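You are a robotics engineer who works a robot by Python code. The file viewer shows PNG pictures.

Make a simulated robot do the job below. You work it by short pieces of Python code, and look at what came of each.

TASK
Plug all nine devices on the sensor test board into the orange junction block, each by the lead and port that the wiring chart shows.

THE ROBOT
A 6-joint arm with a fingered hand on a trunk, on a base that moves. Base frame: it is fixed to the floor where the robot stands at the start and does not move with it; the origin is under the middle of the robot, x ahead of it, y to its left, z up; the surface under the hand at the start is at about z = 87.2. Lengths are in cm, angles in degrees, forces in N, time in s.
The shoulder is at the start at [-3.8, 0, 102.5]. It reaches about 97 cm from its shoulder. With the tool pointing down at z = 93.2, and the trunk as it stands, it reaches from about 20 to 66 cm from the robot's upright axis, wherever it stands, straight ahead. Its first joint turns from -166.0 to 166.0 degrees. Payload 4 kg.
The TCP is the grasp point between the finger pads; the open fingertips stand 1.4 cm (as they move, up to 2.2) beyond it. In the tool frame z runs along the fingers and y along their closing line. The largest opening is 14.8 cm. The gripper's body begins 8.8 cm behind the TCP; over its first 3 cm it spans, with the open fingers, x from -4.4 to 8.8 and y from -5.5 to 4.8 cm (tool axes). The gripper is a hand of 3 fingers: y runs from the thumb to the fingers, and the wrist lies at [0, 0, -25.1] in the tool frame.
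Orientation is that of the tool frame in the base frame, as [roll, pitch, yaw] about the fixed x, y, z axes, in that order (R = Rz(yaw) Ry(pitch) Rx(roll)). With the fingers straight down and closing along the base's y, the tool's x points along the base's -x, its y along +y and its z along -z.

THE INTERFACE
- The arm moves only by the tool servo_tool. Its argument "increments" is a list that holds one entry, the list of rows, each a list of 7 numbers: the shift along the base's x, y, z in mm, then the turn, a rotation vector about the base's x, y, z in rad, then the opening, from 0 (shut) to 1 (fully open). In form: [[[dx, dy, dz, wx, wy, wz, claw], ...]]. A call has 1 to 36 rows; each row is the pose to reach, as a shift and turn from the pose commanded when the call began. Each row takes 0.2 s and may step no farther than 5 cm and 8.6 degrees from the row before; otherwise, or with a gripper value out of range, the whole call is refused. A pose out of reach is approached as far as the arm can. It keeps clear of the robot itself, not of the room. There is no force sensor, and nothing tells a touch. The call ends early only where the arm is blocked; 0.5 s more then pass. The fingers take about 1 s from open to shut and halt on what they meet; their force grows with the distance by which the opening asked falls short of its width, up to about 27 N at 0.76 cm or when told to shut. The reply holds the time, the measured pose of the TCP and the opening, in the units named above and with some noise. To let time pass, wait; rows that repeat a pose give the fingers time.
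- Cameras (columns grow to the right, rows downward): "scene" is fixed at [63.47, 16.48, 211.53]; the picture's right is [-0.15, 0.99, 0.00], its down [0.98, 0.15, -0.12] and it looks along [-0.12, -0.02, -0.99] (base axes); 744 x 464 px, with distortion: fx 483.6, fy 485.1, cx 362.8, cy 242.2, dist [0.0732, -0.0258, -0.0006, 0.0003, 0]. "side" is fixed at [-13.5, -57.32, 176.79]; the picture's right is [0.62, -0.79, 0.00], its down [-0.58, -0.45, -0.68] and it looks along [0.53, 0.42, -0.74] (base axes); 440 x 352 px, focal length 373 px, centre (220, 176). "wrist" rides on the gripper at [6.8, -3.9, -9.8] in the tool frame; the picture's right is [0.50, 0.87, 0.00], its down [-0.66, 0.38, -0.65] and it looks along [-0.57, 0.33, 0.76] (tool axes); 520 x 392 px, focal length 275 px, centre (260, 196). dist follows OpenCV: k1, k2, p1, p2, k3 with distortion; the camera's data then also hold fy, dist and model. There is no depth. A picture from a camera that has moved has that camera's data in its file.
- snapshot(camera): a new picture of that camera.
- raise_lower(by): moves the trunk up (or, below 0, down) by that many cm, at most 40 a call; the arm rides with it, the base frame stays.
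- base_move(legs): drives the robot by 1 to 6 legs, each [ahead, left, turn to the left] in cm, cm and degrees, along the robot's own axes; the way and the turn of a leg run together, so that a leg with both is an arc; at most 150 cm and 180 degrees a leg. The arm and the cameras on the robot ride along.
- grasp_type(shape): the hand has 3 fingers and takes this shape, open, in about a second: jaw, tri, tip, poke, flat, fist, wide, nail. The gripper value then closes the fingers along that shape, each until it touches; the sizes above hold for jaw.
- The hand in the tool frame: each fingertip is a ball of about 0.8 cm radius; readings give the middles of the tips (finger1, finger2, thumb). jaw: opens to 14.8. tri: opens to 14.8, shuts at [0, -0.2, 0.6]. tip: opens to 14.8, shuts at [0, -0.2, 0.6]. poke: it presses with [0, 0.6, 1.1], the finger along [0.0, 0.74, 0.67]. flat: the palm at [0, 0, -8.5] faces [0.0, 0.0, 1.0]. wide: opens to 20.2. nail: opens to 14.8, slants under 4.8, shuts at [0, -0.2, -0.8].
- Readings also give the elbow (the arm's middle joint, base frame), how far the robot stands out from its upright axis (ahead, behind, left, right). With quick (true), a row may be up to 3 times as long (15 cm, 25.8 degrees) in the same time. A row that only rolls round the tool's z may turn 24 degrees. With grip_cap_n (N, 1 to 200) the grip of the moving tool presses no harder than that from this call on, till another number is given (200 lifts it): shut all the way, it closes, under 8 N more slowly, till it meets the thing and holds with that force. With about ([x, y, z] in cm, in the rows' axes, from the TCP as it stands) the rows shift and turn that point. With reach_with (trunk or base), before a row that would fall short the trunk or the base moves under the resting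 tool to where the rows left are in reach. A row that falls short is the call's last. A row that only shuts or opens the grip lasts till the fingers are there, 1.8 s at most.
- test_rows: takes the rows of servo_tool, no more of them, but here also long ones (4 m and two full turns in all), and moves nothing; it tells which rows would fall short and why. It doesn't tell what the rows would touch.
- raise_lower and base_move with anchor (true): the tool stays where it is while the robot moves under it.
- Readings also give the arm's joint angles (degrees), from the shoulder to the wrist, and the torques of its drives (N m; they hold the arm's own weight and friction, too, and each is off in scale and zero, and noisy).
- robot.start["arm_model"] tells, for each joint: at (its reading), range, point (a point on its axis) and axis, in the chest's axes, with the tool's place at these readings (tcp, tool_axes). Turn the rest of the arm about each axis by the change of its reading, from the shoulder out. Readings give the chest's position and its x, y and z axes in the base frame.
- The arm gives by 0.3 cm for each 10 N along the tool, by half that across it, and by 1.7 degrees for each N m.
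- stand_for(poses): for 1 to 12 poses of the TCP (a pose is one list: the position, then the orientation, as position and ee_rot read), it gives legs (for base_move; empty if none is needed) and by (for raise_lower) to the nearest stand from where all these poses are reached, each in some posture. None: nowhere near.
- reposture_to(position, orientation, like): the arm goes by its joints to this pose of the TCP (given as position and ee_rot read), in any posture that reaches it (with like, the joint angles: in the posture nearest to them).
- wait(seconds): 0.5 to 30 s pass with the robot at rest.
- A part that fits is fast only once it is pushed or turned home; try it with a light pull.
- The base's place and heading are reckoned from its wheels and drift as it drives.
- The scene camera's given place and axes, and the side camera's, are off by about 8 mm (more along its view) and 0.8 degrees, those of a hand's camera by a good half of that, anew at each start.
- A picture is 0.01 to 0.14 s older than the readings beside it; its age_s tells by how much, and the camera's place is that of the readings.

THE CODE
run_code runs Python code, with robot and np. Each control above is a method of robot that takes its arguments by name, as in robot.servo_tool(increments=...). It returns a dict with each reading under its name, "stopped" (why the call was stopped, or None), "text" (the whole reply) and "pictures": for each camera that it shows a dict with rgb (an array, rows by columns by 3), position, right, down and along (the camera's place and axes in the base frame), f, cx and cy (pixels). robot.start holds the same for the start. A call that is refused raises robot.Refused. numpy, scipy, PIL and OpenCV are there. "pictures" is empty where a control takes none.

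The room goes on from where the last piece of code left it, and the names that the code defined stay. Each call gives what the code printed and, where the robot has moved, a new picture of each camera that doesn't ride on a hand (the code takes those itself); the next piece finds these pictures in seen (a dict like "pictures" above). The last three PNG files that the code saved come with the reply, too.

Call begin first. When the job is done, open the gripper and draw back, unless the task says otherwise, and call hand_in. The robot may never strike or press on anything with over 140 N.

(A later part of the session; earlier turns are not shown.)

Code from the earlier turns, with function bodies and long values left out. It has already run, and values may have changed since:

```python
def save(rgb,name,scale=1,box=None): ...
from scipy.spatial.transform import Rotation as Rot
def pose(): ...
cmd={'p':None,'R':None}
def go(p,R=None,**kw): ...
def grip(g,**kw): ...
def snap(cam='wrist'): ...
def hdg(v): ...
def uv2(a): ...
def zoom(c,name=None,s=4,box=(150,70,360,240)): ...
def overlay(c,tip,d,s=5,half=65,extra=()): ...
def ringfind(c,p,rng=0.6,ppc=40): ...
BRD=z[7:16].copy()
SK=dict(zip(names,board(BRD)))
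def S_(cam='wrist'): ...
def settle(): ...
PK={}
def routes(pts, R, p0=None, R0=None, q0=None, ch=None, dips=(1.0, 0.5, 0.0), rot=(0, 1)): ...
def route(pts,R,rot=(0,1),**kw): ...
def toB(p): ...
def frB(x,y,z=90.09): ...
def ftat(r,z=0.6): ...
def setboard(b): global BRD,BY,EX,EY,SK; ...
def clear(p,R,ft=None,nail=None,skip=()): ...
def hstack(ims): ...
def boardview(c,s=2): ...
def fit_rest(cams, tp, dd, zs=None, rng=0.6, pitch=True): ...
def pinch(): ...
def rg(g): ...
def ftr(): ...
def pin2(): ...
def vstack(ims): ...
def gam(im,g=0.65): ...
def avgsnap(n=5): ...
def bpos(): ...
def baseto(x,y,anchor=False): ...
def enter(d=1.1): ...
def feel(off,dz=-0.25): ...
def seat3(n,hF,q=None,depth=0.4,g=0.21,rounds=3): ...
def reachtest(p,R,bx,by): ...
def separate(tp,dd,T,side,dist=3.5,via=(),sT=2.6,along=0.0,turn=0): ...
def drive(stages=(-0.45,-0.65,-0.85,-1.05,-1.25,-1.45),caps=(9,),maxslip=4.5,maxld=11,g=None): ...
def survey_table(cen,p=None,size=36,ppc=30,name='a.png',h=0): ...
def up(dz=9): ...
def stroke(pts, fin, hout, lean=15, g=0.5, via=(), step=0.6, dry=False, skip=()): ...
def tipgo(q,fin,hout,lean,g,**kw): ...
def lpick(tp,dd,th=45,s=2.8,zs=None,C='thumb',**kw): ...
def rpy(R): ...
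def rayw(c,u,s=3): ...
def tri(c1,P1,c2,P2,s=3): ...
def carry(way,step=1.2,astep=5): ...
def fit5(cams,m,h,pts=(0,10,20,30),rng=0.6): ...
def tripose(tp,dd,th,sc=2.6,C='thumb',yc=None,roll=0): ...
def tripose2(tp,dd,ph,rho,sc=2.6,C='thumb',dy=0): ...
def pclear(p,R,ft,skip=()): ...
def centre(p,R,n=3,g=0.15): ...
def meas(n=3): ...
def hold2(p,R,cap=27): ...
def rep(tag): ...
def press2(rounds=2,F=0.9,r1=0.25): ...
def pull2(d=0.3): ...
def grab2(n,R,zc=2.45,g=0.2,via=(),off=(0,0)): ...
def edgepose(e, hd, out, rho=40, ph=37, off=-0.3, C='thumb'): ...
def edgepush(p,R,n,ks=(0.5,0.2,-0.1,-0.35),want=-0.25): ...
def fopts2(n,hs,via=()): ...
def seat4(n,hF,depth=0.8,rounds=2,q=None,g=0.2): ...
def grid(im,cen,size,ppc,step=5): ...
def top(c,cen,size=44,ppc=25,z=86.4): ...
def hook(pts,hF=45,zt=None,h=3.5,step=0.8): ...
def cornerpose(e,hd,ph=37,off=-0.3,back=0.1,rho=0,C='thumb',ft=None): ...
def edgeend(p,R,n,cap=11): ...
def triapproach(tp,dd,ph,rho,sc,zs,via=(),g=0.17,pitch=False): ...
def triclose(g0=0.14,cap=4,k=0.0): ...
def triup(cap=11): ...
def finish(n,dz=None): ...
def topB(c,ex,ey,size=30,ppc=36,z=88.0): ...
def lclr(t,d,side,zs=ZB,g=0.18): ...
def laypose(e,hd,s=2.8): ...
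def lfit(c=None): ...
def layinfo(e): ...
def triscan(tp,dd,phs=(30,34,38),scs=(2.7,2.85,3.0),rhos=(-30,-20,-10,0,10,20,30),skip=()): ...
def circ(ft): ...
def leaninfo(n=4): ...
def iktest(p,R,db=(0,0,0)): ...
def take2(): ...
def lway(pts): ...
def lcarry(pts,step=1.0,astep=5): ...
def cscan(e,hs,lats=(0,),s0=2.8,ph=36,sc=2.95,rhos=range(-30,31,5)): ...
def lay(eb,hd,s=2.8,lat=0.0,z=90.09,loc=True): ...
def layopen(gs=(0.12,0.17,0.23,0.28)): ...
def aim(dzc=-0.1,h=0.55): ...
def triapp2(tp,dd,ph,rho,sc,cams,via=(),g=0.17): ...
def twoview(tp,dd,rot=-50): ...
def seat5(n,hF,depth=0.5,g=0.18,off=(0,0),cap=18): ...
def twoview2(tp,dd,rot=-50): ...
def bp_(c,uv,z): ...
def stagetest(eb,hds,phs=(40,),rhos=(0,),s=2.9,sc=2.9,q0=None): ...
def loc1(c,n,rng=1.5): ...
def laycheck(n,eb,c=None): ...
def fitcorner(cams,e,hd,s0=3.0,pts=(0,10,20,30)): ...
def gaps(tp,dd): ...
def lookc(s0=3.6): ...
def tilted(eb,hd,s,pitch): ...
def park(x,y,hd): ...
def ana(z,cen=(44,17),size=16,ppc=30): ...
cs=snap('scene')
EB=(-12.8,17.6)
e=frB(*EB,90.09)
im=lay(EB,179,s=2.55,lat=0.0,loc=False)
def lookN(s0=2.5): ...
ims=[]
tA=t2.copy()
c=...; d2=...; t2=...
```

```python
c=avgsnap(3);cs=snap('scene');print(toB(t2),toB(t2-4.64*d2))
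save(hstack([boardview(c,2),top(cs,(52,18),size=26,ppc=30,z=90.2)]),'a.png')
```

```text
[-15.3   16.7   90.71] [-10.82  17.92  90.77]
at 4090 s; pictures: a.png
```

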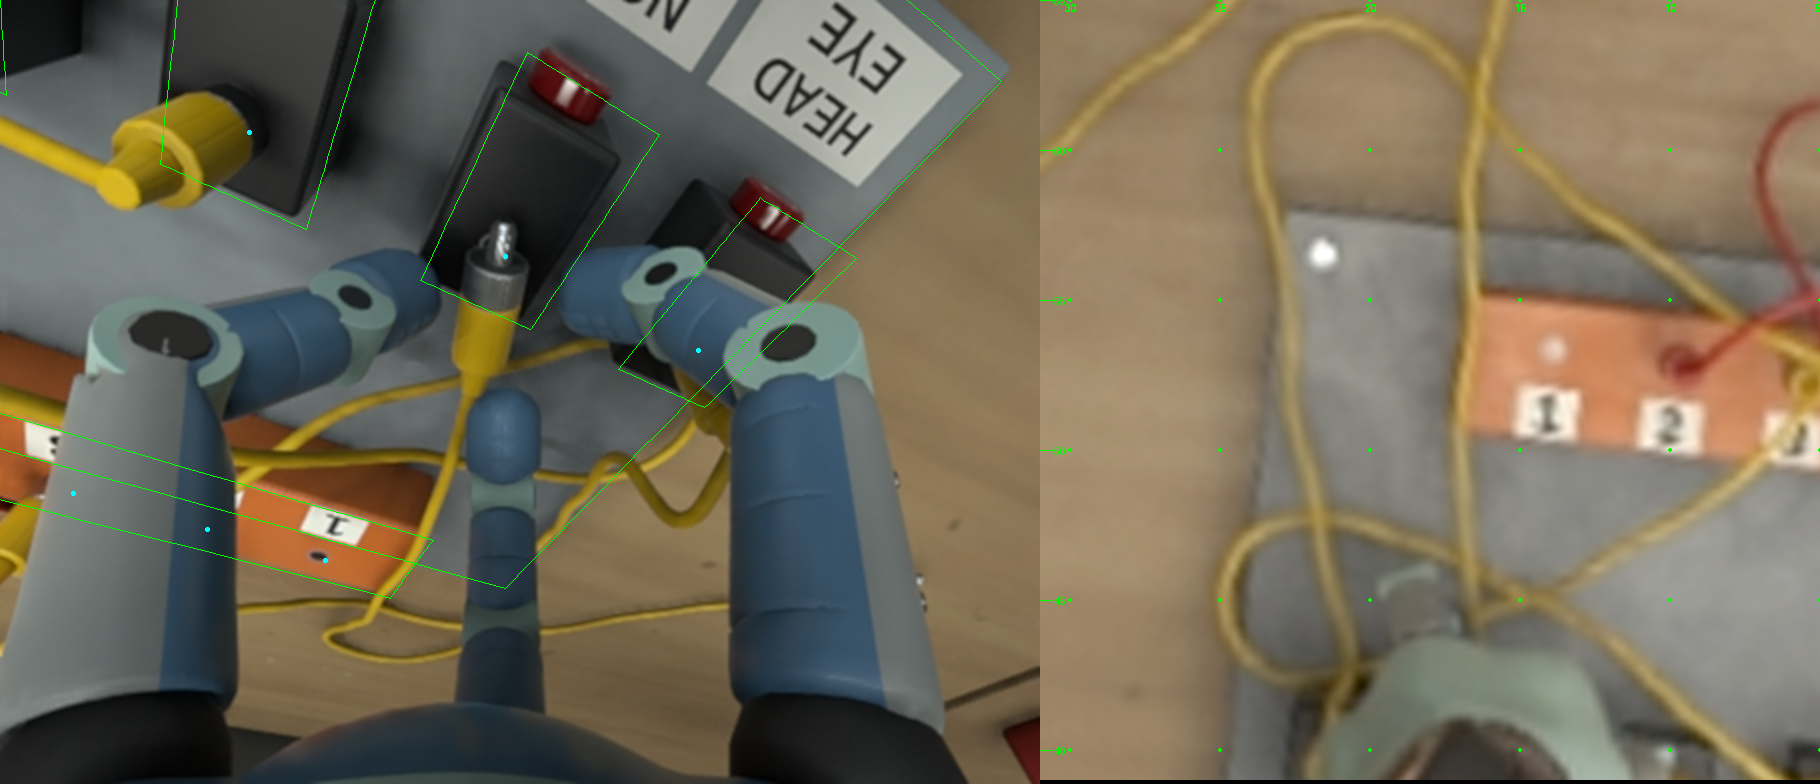

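```python
grip(0.17);grip(0,grip_cap_n=2);grip(0,grip_cap_n=6);c=S_();lfit(c);print(ftr(),pinch())
go(cmd['p']+[0,0,1.0],step=0.4,hold=1);c=S_();lfit(c);print(ftr(),pinch())
im=lcarry([(41.3,15,94.5,174),(41.3,12.8,94.5,168),(41.3,12.8,92.2,168),(41.2,15.2,91.9,171)],step=0.7)
c=avgsnap(3);loc1(c,'NOSE',0.5);cs=snap('scene')
save(hstack([boardview(c,2),top(cs,(52,18),size=26,ppc=30,z=90.2)]),'a.png');print(ftr(),pinch())
```

```text
hfit tip [ 2.94 -1.02  0.63] dir [ 0.99 -0.16 -0.05] phi 92.8 score 0.75 dist [1.52 1.56 1.21] s [2.06 4.31 2.79]
[1.35 1.4  1.74] (np.float64(2.4241934338110003), np.float64(0.3334373275641461), np.float64(2.747089368768333))
hfit tip [ 2.91 -1.17  0.84] dir [ 0.98 -0.2  -0.01] phi 90.7 score 0.73 dist [1.62 1.58 1.3 ] s [2.13 4.43 2.7 ]
[1.35 1.41 1.86] (np.float64(2.417010245572466), np.float64(0.3929175898550083), np.float64(2.860297187356587))
None [  37.    4.  119.    9.   49. -113.] [(2.82, 'plug DECK'), (1.87, 'plug DECK'), (0.76, 'plug DECK'), (1.42, 'NOSE')]
hfit tip [ 2.7  -1.03  1.33] dir [ 0.98 -0.19  0.04] phi 87.6 score 0.71 dist [1.6  1.41 1.33] s [1.97 4.1  2.55]
hfit tip [ 2.7  -1.02  1.34] dir [ 0.98 -0.17  0.05] phi 87.3 score 0.68 dist [1.62 1.43 1.3 ] s [1.94 4.08 2.56]
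hfit tip [ 2.71 -1.01  1.29] dir [ 0.98 -0.18  0.05] phi 87.4 score 0.66 dist [1.56 1.44 1.35] s [1.96 4.21 2.56]
hfit tip [ 2.88 -1.09  1.04] dir [ 0.98 -0.19  0.02] phi 88.9 score 0.71 dist [1.54 1.41 1.16] s [2.03 4.28 2.73]
NOSE [-0.05  0.01  0.  ] 1.39
[1.35 1.3  1.66] (np.float64(2.3844115288779273), np.float64(0.46046108628321625), np.float64(2.62758444203036))
at 4099 s; pictures: scene, side, a.png
```

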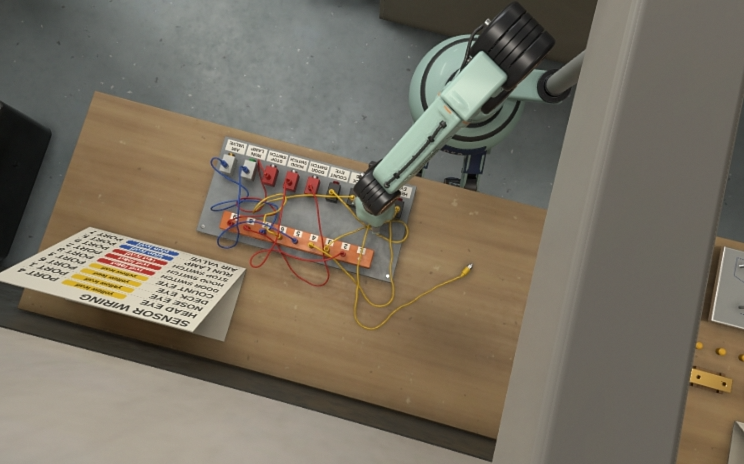

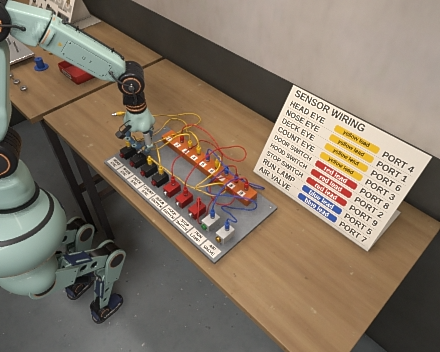

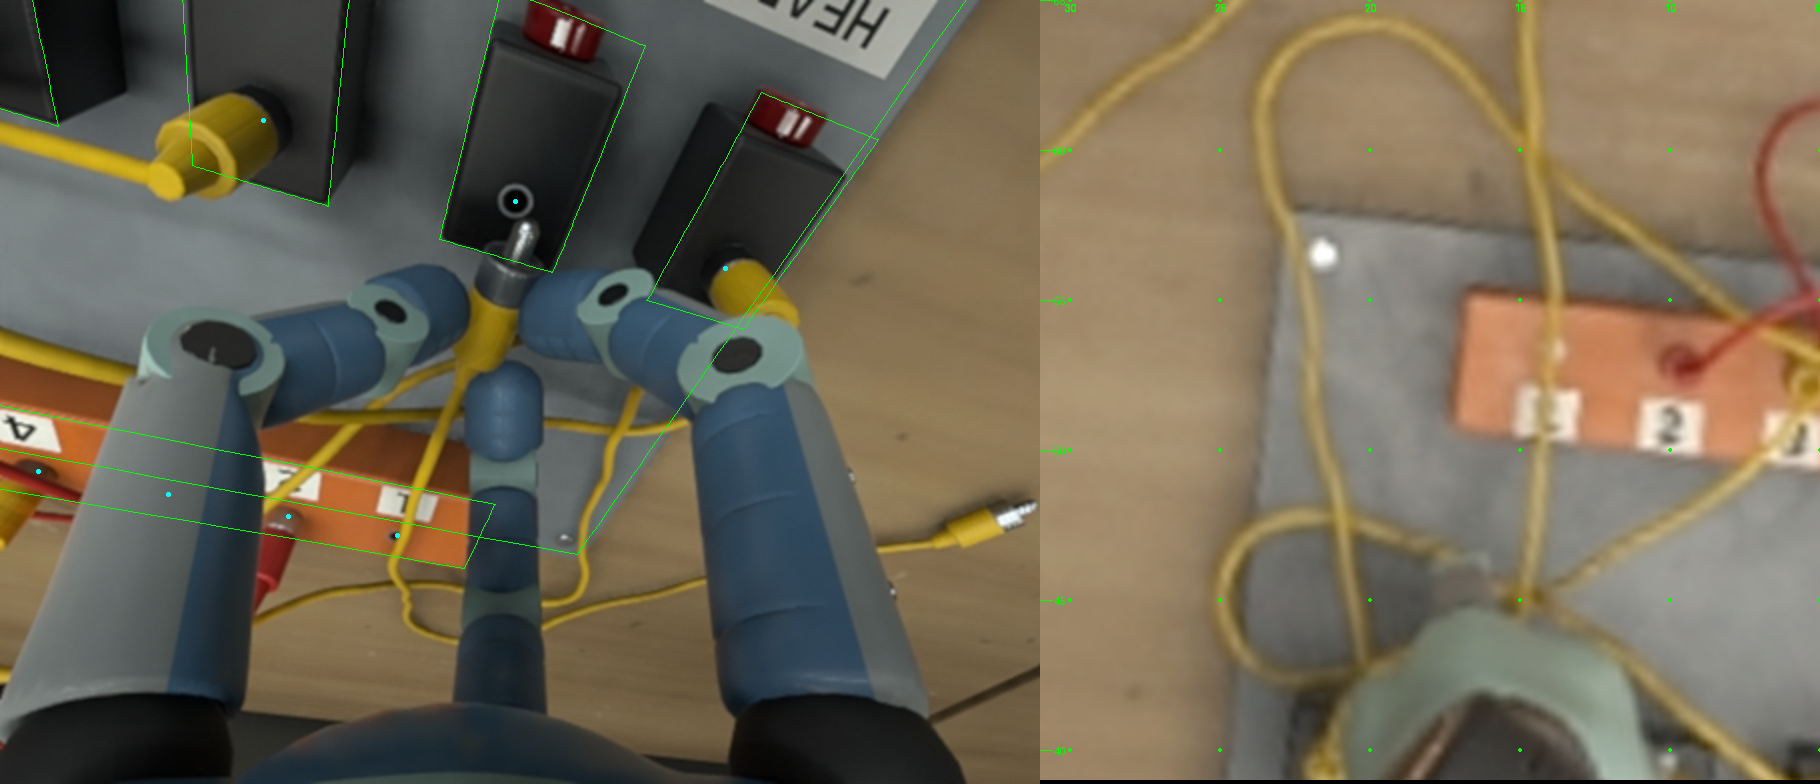

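```python
EB=(-12.8,17.55);e=frB(*EB,90.09)
im=lay(EB,174,s=2.55,lat=0.0,loc=False)
def lookN(s0=2.5):
    c=avgsnap(3);t2,d2=fitcorner([c],e,176,s0,pts=(-10,0,10));print(gaps(t2,d2));return c,t2,d2
c,t2,d2=lookN();ims=[];tA=t2.copy()
for g in (0.15,0.18,0.22,0.27):
    grip(g);robot.wait(seconds=0.5);c,t2,d2=lookN();ims.append(overlay(c,t2,d2,s=4,half=60))
    if np.linalg.norm((t2-tA)[:2])>0.7: print('moved');break
save(vstack([hstack(ims),boardview(c,2)]),'a.png')
```

```text
hfit tip [ 2.88 -1.08  1.03] dir [ 0.98 -0.18  0.02] phi 89.0 score 0.71 dist [1.54 1.41 1.16] s [2.03 4.28 2.74]
hfit tip [ 2.88 -1.09  1.04] dir [ 0.98 -0.19  0.02] phi 88.9 score 0.72 dist [1.54 1.41 1.17] s [2.03 4.28 2.73]
hfit tip [ 2.9  -1.09  1.01] dir [ 0.98 -0.19  0.02] phi 89.1 score 0.70 dist [1.53 1.42 1.15] s [2.05 4.29 2.75]
[41.27 16.43 91.71] (0.24, 'NOSE', 14)
err [ 0.23 -0.04  0.12] corner at s 2.30 lateral -0.01 (left +) axis z 91.24
err [ 0.24 -0.1   0.06] corner at s 2.48 lateral -0.06 (left +) axis z 90.71
s 2.48 lat -0.02 hd 174.0 pitch up 0.9 score 0.75
['s 2.11 d 1.50', 's 4.28 d 0.97', 's 2.73 d 1.18']
s 2.49 lat -0.04 hd 173.7 pitch up 1.3 score 0.80
['s 1.82 d 1.57', 's 4.35 d 1.08', 's 2.68 d 1.50']
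s 2.46 lat -0.09 hd 174.9 pitch up -0.2 score 0.82
['s 1.76 d 1.79', 's 4.69 d 1.23', 's 2.53 d 1.65']
s 2.55 lat -0.03 hd 163.4 pitch up 1.1 score 0.59
['s 0.85 d 1.84', 's 5.12 d 1.87', 's 2.98 d 2.01']
s 2.73 lat 0.01 hd 161.2 pitch up 2.0 score 0.77
['s 0.73 d 1.97', 's 5.59 d 2.06', 's 3.40 d 2.23']
at 4109 s; pictures: scene, side, a.png
```

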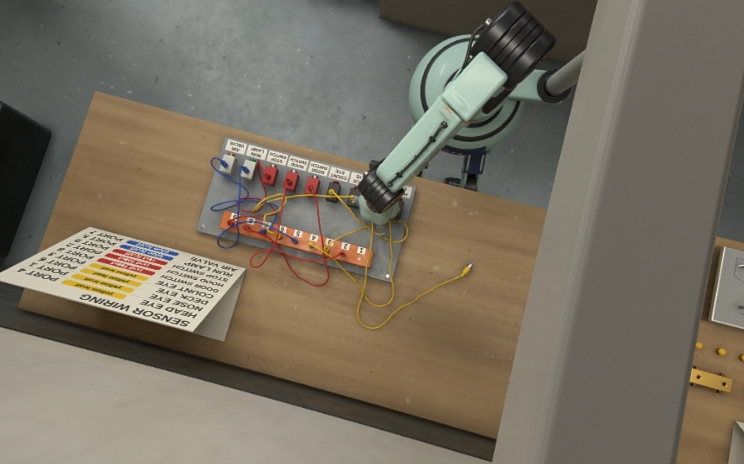

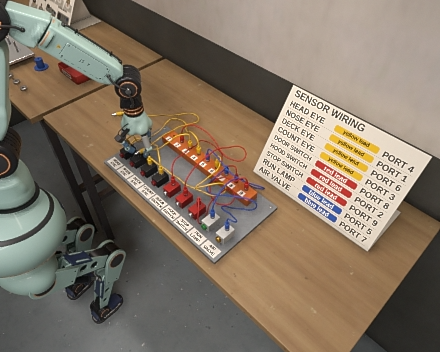

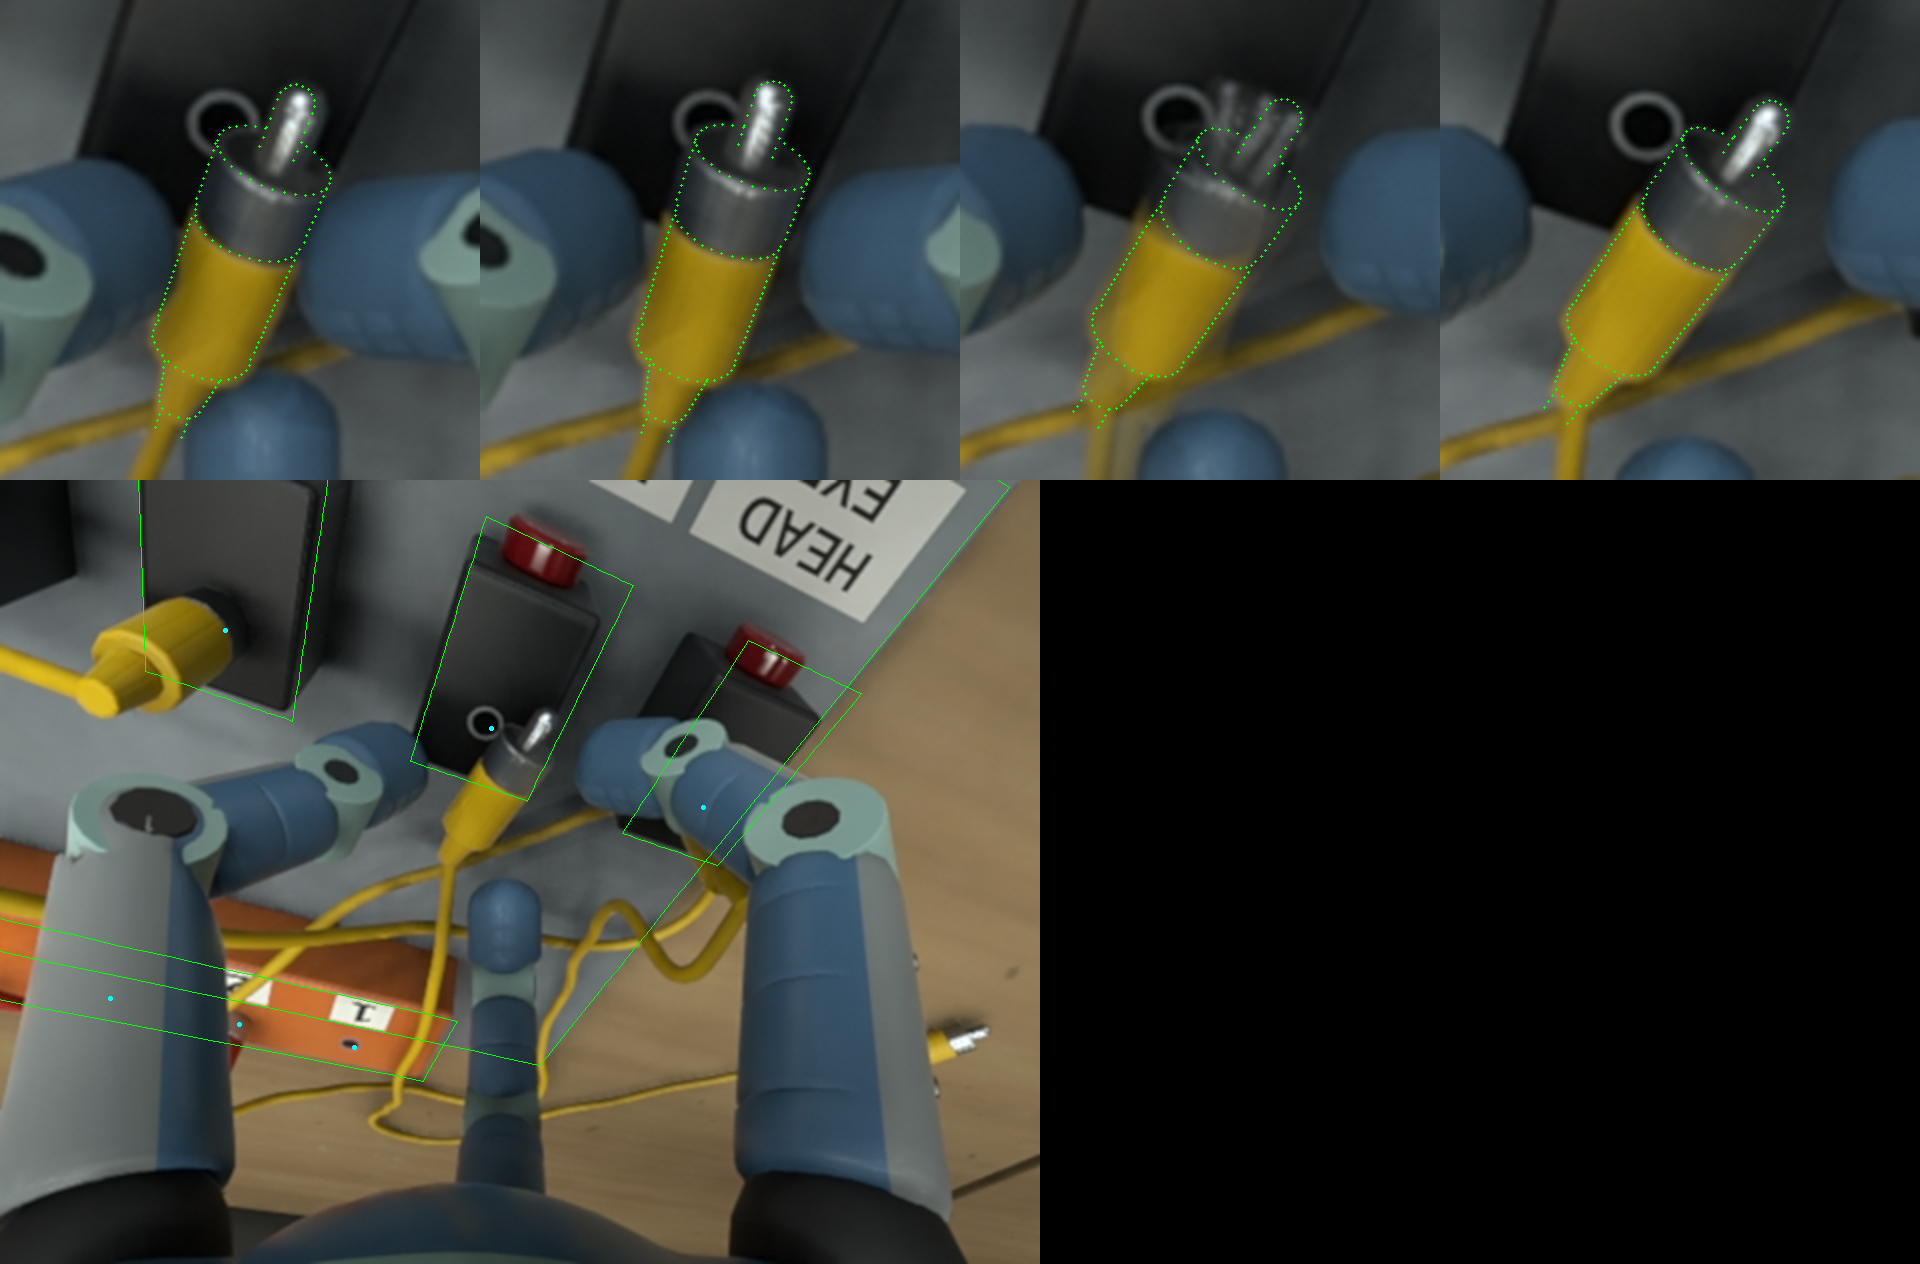

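```python
robot.wait(seconds=1.5);c,t2,d2=lookN()
c1,c2,t5,d5=twoview2(t2,d2,rot=-50)
print(hdg(d5),d5)
triscan(t5,d5,phs=(40,46),scs=(3.0,3.2))
```

```text
s 2.72 lat -0.02 hd 162.6 pitch up 1.5 score 0.77
['s 0.78 d 2.06', 's 5.65 d 2.02', 's 3.35 d 2.21']
[(array([-0.1 , -0.16,  0.  ]), 1.33), (array([ 0.12, -0.16,  0.  ]), 0.86)]
fit5 [38.4  16.8  90.54] hdg 160.8 pitch -0.7 sc 0.75 mid z 90.50
[-15.2   18.05  90.54]
160.7986777234956 [-0.94  0.33  0.01]
40 3.0 [(-30, -0.23), (-20, -0.25), (-10, -0.27), (0, -0.28), (10, -0.24), (20, -0.12), (30, 0.04)]
40 3.2 [(-30, -0.12), (-20, -0.06), (-10, -0.08), (0, -0.09), (10, -0.06), (20, 0.04), (30, 0.18)]
46 3.0 [(-30, -0.31), (-20, -0.34), (-10, -0.35), (0, -0.33), (10, -0.22), (20, -0.07), (30, 0.01)]
46 3.2 [(-30, -0.12), (-20, -0.14), (-10, -0.15), (0, -0.14), (10, -0.06), (20, 0.06), (30, 0.21)]
at 4114 s; pictures: scene, side, a.png
```

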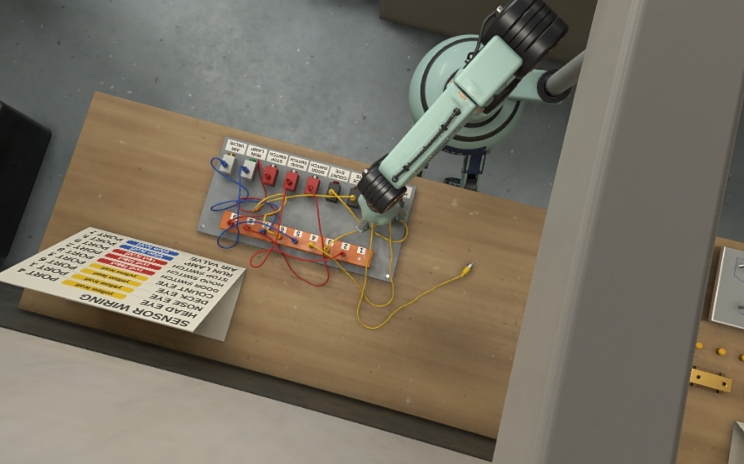

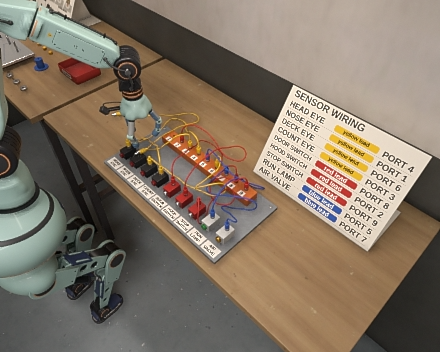

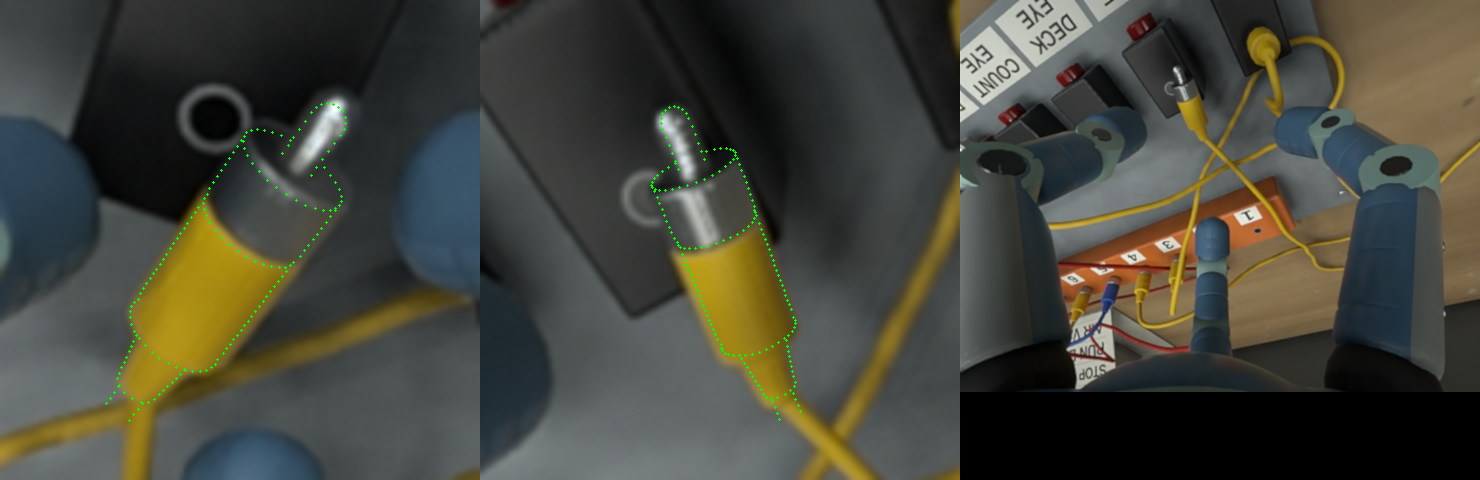

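```python
q1,s1=ringfind(c1,SK['NOSE'],0.5)
ta,da,s=fit_rest([c1],t5,d5,90.09,0.6,False);print(toB(ta-(q1-SK['NOSE'])),hdg(da),s)
tb,db,s=fit_rest([c2],t5,d5,90.09,0.6,False);print(toB(tb),hdg(db),s)
b=BRD.copy();b[:2]+=(q1-SK['NOSE'])[:2];setboard(b)
t5,d5=ta,da;print(toB(t5))
save(hstack([boardview(c1,2),boardview(c2,2)[:0] if False else overlay(c2,t5,d5,s=5,half=60)]),'a.png')
for ph in (38,44):
  for sc in (3.05,3.2,3.3):
    out=[]
    for rho in (-10,0,10,20,30):
        p,R=tripose2(t5,d5,ph,rho,sc);a=min(clear(p,R,ftat(1.35)),clear(p,R,ftat(rg(0.15))));out.append((a[0],a[1][-4:]))
    print(ph,sc,out)
for rho in (0,15,28):
    p,R=tripose2(t5,d5,42,rho,3.2);w,Q,dist=routes([np.r_[p[:2]+[2,0],97.5],p+[0,0,3],p],R);print(rho,Q[-1].round() if w else Q)
```

```text
[-15.36  18.23  90.75] 160.56359760307578 0.7672128380172097
[-15.21  18.09  90.75] 160.33932043999113 0.8248824433093469
[-15.36  18.23  90.75]
38 3.05 [(-0.38, 'NOSE'), (-0.32, 'NOSE'), (-0.23, 'NOSE'), (-0.02, 'NOSE'), (-0.02, 'NOSE')]
38 3.2 [(-0.23, 'NOSE'), (-0.19, 'NOSE'), (-0.1, 'NOSE'), (0.06, 'NOSE'), (0.12, 'NOSE')]
38 3.3 [(-0.13, 'NOSE'), (-0.1, 'NOSE'), (-0.02, 'NOSE'), (0.13, 'NOSE'), (0.22, 'NOSE')]
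44 3.05 [(-0.39, 'NOSE'), (-0.31, 'NOSE'), (-0.16, 'NOSE'), (-0.04, 'NOSE'), (-0.06, 'NOSE')]
44 3.2 [(-0.26, 'NOSE'), (-0.18, 'NOSE'), (-0.05, 'NOSE'), (0.11, 'NOSE'), (0.09, 'NOSE')]
44 3.3 [(-0.16, 'NOSE'), (-0.1, 'NOSE'), (0.03, 'NOSE'), (0.18, 'NOSE'), (0.18, 'NOSE')]
0 [ 31.  34.  85.  -5.  98. -12.]
15 [ 26.  34.  87. -12.  97.   2.]
28 [ 22.  34.  88. -18.  97.  14.]
at 4114 s; pictures: a.png
```

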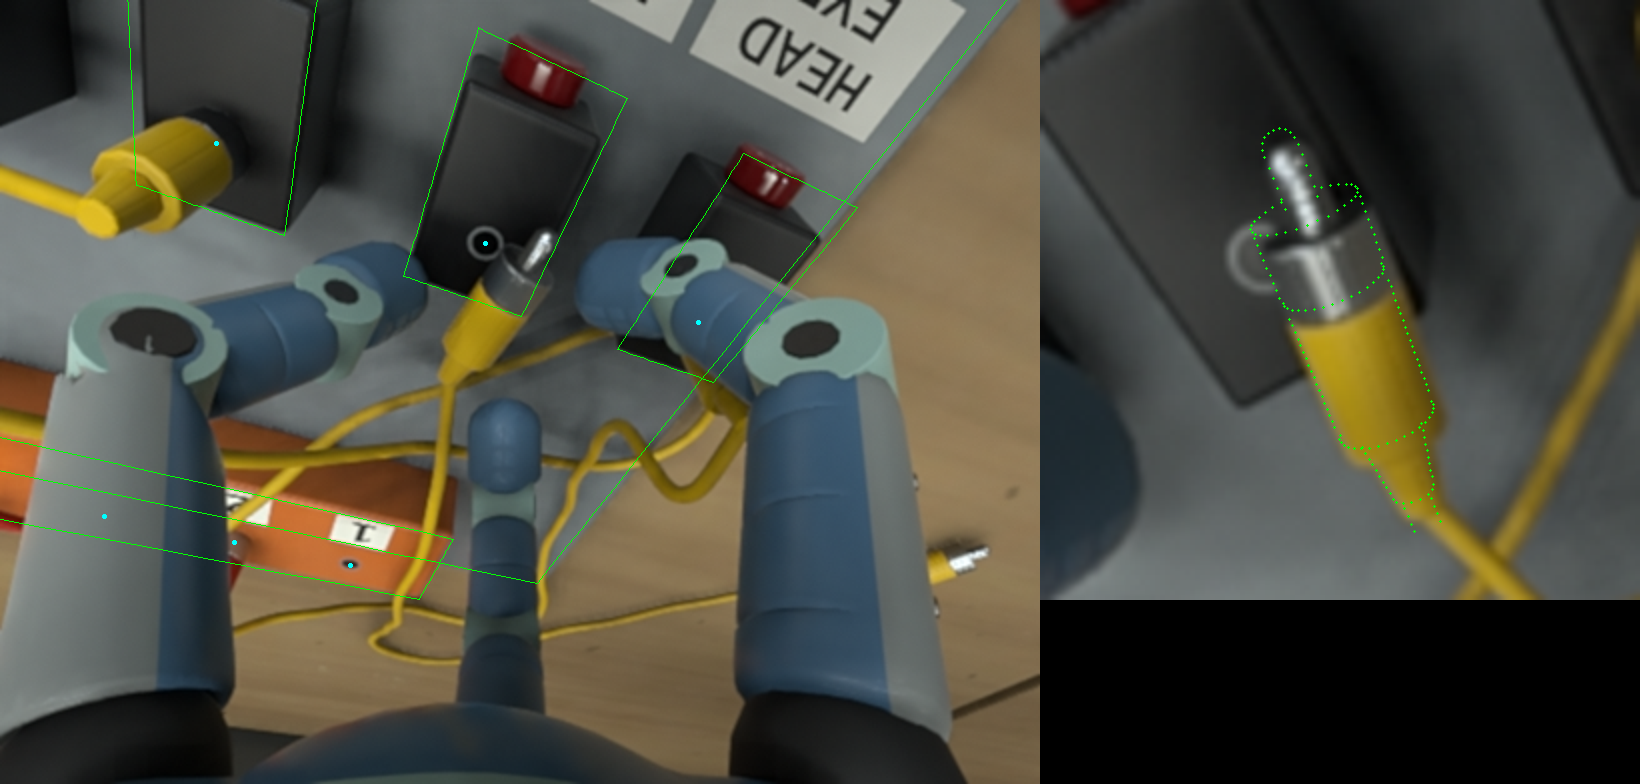

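```python
PH,RHO,SC=42,23,3.15
nn=lambda dd:Rot.from_rotvec(dd*np.radians(RHO)).apply(np.cross(np.cross(dd,[0,0,1.]),dd))
p,R=tripose2(t5,d5,PH,RHO,SC);n=nn(d5)
route([np.array([44,17,98.5]),p+5*n],R,g=0.22,grip_cap_n=5);ims=[]
for hh in (4,2.2):
    go(p+hh*n,R,g=0.2 if hh>3 else 0.17,hold=2,step=0.6);settle();c=avgsnap(3)
    t,d,s=fit_rest([c],t5,d5,90.09,0.6,False);print(hh,toB(t),hdg(d),s,pose()[0]-cmd['p'],clear(*pose()))
    ims.append(hstack([overlay(c,t,d,s=4,half=60),gam(zoom(c,s=2,box=(0,0,520,392)))]))
save(vstack(ims),'a.png')
```

```text
4 [-15.12  17.45  90.75] 171.059786034325 0.6534797979911089 [ 0.31 -0.06 -0.01] (2.43, 'plug HEAD', 0)
2.2 [-15.19  18.34  90.75] 156.75803234742975 0.7413826050743911 [ 0.24 -0.04  0.11] (1.76, 'NOSE', 0)
at 4120 s; pictures: scene, side, a.png
```

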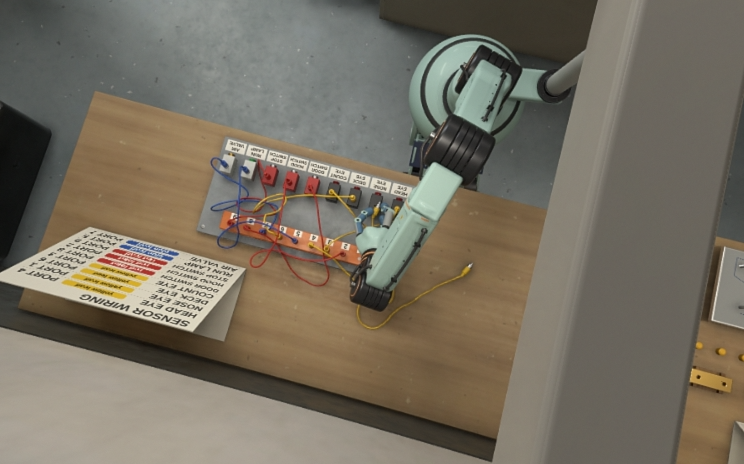

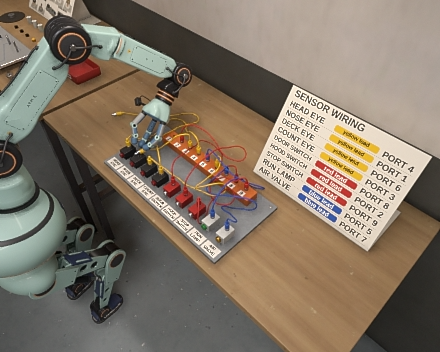

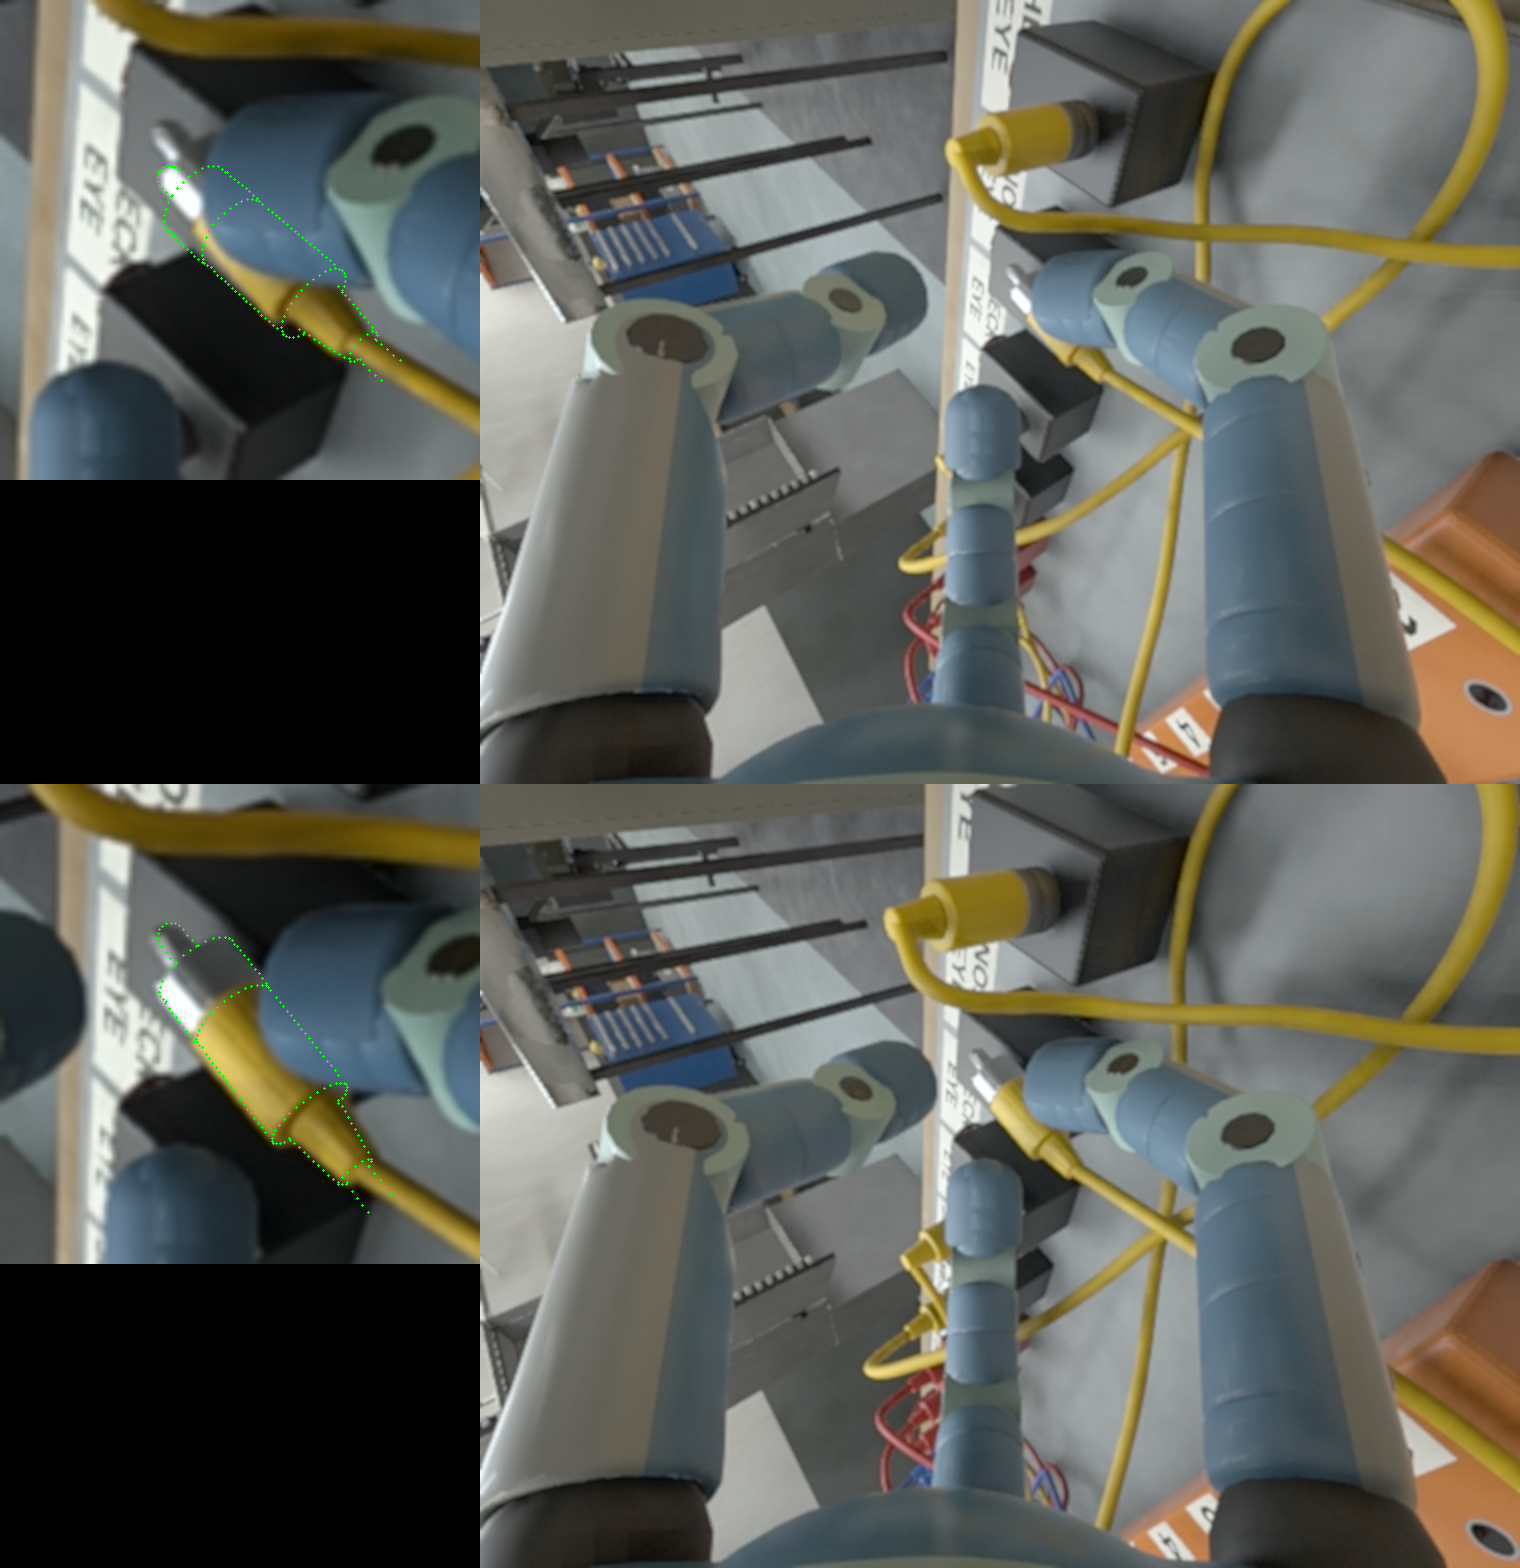

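```python
def meanerr(k=4):
    E=[]
    for i in range(k): S_();E.append(pose()[0]-cmd['p'])
    return np.mean(E,0)
er=meanerr();print(er);c3=c
tp,dd=fit5([c1,c2,c3,c3],t5-2.7*d5,hdg(d5),pts=(0,),rng=0.3)
p,R=tripose2(tp,dd,PH,RHO,SC);n=nn(dd)
go(p-er+1.0*n,R,g=0.17,hold=2,step=0.4);settle();c4=avgsnap(3)
tp,dd=fit5([c1,c2,c3,c4,c4],tp-2.7*dd,hdg(dd),pts=(0,),rng=0.3);p2,R2=tripose2(tp,dd,PH,RHO,SC)
t,d,s=fit_rest([c4],tp,dd,90.09,0.6,False);print('rest',t,hdg(d),s)
print('off',p2-p,clear(p2,R2,ftat(rg(0.15))),clear(p2,R2,ftat(1.35)),meanerr(),gaps(tp,dd))
save(hstack([overlay(c4,tp,dd,s=5,half=60),gam(zoom(c4,s=2,box=(0,0,520,392)))]),'a.png')
```

```text
[ 0.24 -0.04  0.11]
fit5 [38.38 16.84 90.67] hdg 160.6 pitch 3.0 sc 0.73 mid z 90.81
fit5 [38.41 16.84 90.56] hdg 160.4 pitch 3.2 sc 0.71 mid z 90.71
rest [38.54 17.06 90.75] 157.98547845827076 0.7866363197001545
off [ 0.02 -0.   -0.11] (0.32, 'NOSE', 7) (0.25, 'NOSE', 7) [0.11 0.05 0.05] ['s 3.33 d 1.92', 's 3.43 d 1.86', 's 1.24 d 2.82']
at 4122 s; pictures: scene, side, a.png
```

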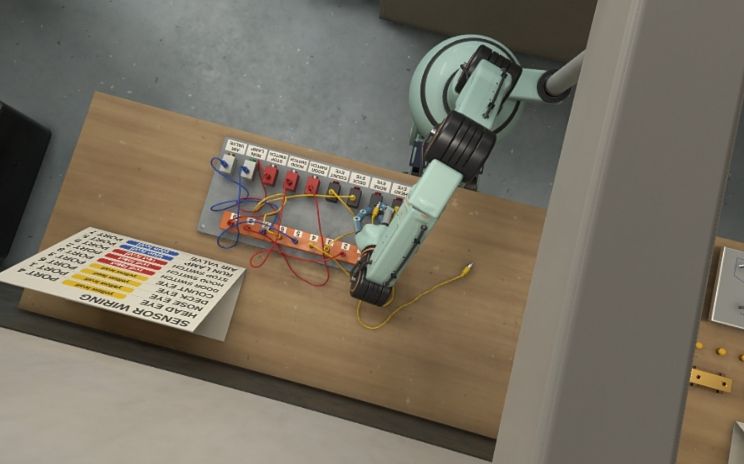

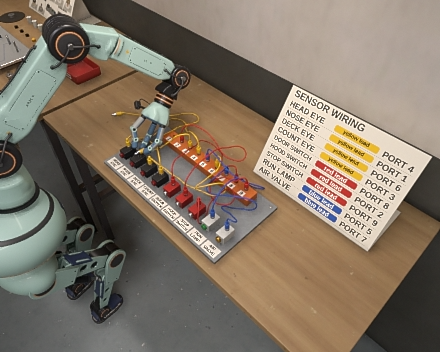

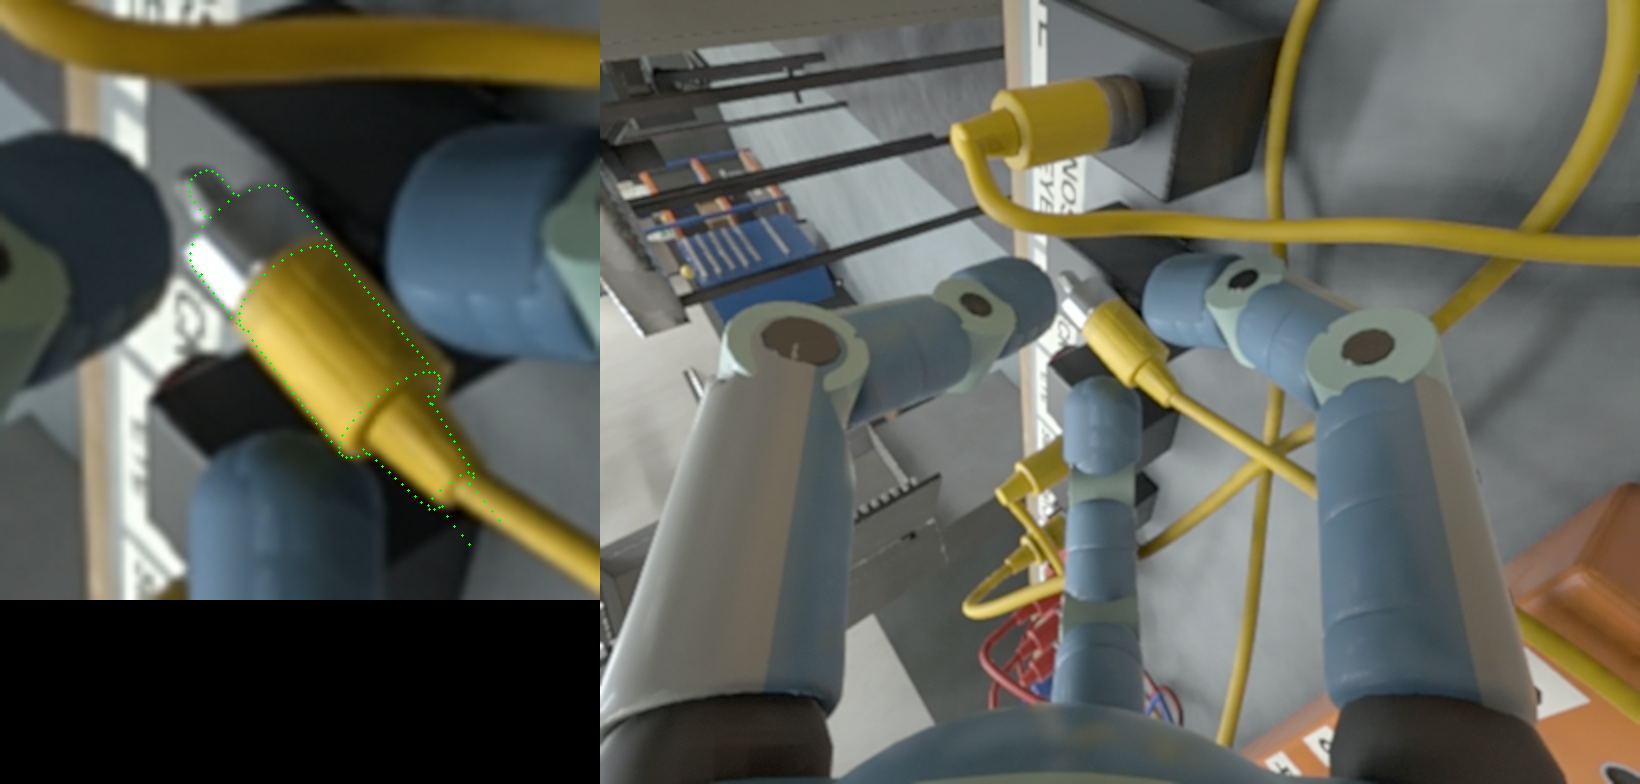

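```python
tp=np.array([38.43,16.88,90.67]);dd=uv2(160.2)*np.cos(np.radians(1))+[0,0,-np.sin(np.radians(1))]
p2,R2=tripose2(tp,dd,PH,RHO,SC);er=np.array([0.17,0.0,0.08])
PK.update(tp=tp,dd=dd,C='thumb',p=p2-er,R=R2,n=nn(dd),low=c4)
im=triclose();save(im,'a.png');print(pin2(),ftr())
```

```text
load [1.9 0.3] err [ 0.29 -0.16  0.16]
fit [ 0.15 -2.15  2.89] s 3.59 off -0.58 skew 4 gap 2.45 F 1.16 phi 42 sc 0.69 [1.3  1.49 1.66]
[[1.15, 0.61, 0.56], [-1.29, 0.75, 0.68], [0.01, -1.66, 0.62]]
s 3.59 off -0.58 skew 4 gap 2.45 F 1.16 phi 42 [1.3  1.49 1.66]
at 4126 s; pictures: scene, side, a.png
```

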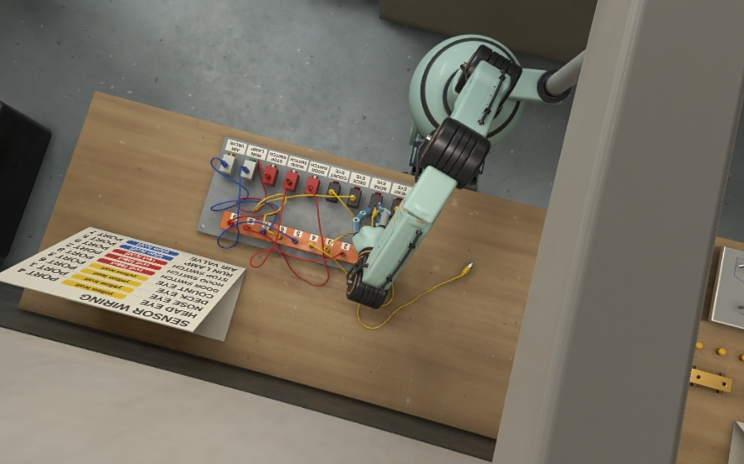

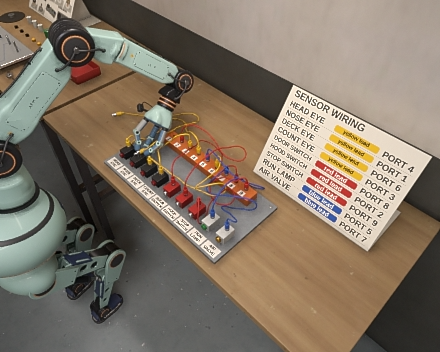

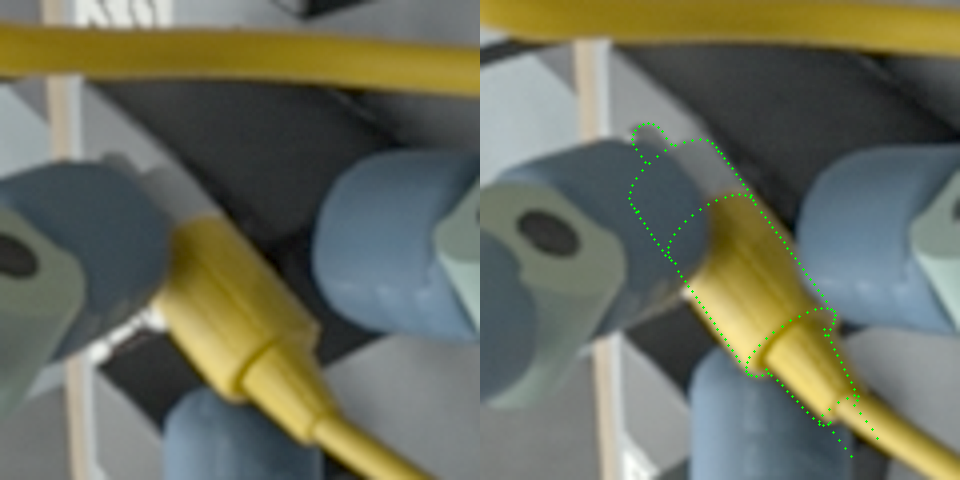

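```python
im=triup(cap=7);save(hstack([im,S_()['rgb']]),'a.png');print(pin2(),ftr())
fopts2('p1',(172,187,202,217,232),via=[np.array([47,16,97.5])])
```

```text
fit [ 0.04 -1.63  3.16] s 3.39 off -0.53 skew 6 gap 2.30 F 1.20 phi 29 sc 0.66 [1.14 1.34 1.53]
fit [-0.12 -1.48  3.36] s 3.47 off -0.50 skew 3 gap 2.30 F 1.29 phi 26 sc 0.72 [1.14 1.34 1.53]
[[1.07, 0.4, 0.5], [-1.22, 0.56, 0.42], [0.01, -1.53, 0.52]]
s 3.47 off -0.50 skew 3 gap 2.30 F 1.29 phi 26 [1.14 1.34 1.53]
172 cam 107 (0.94, 'block') (0.8, 'p2', 9) (0.51, 'p2', 9) (22, array([ 39.,   3., 116.,  36.,  35., -56.]))
187 cam 122 (0.94, 'block') (1.26, 'p2', 9) (1.26, 'p2', 9) (37, array([ 42.,   6., 112.,  41.,  43., -76.]))
202 cam 137 (0.94, 'block') (1.85, 'p2', 9) (2.07, 'p2', 8) (52, array([ 44.,   9., 108.,  41.,  52., -91.]))
217 cam 152 (0.94, 'block') (1.43, 'p2', 16) (1.51, 'p2', 15) (67, array([  45.,   13.,  102.,   39.,   60., -103.]))
232 cam 167 (0.94, 'block') (0.56, 'p2', 16) (0.55, 'p2', 16) (82, array([  45.,   17.,   96.,   36.,   68., -114.]))
at 4129 s; pictures: scene, side, a.png
```

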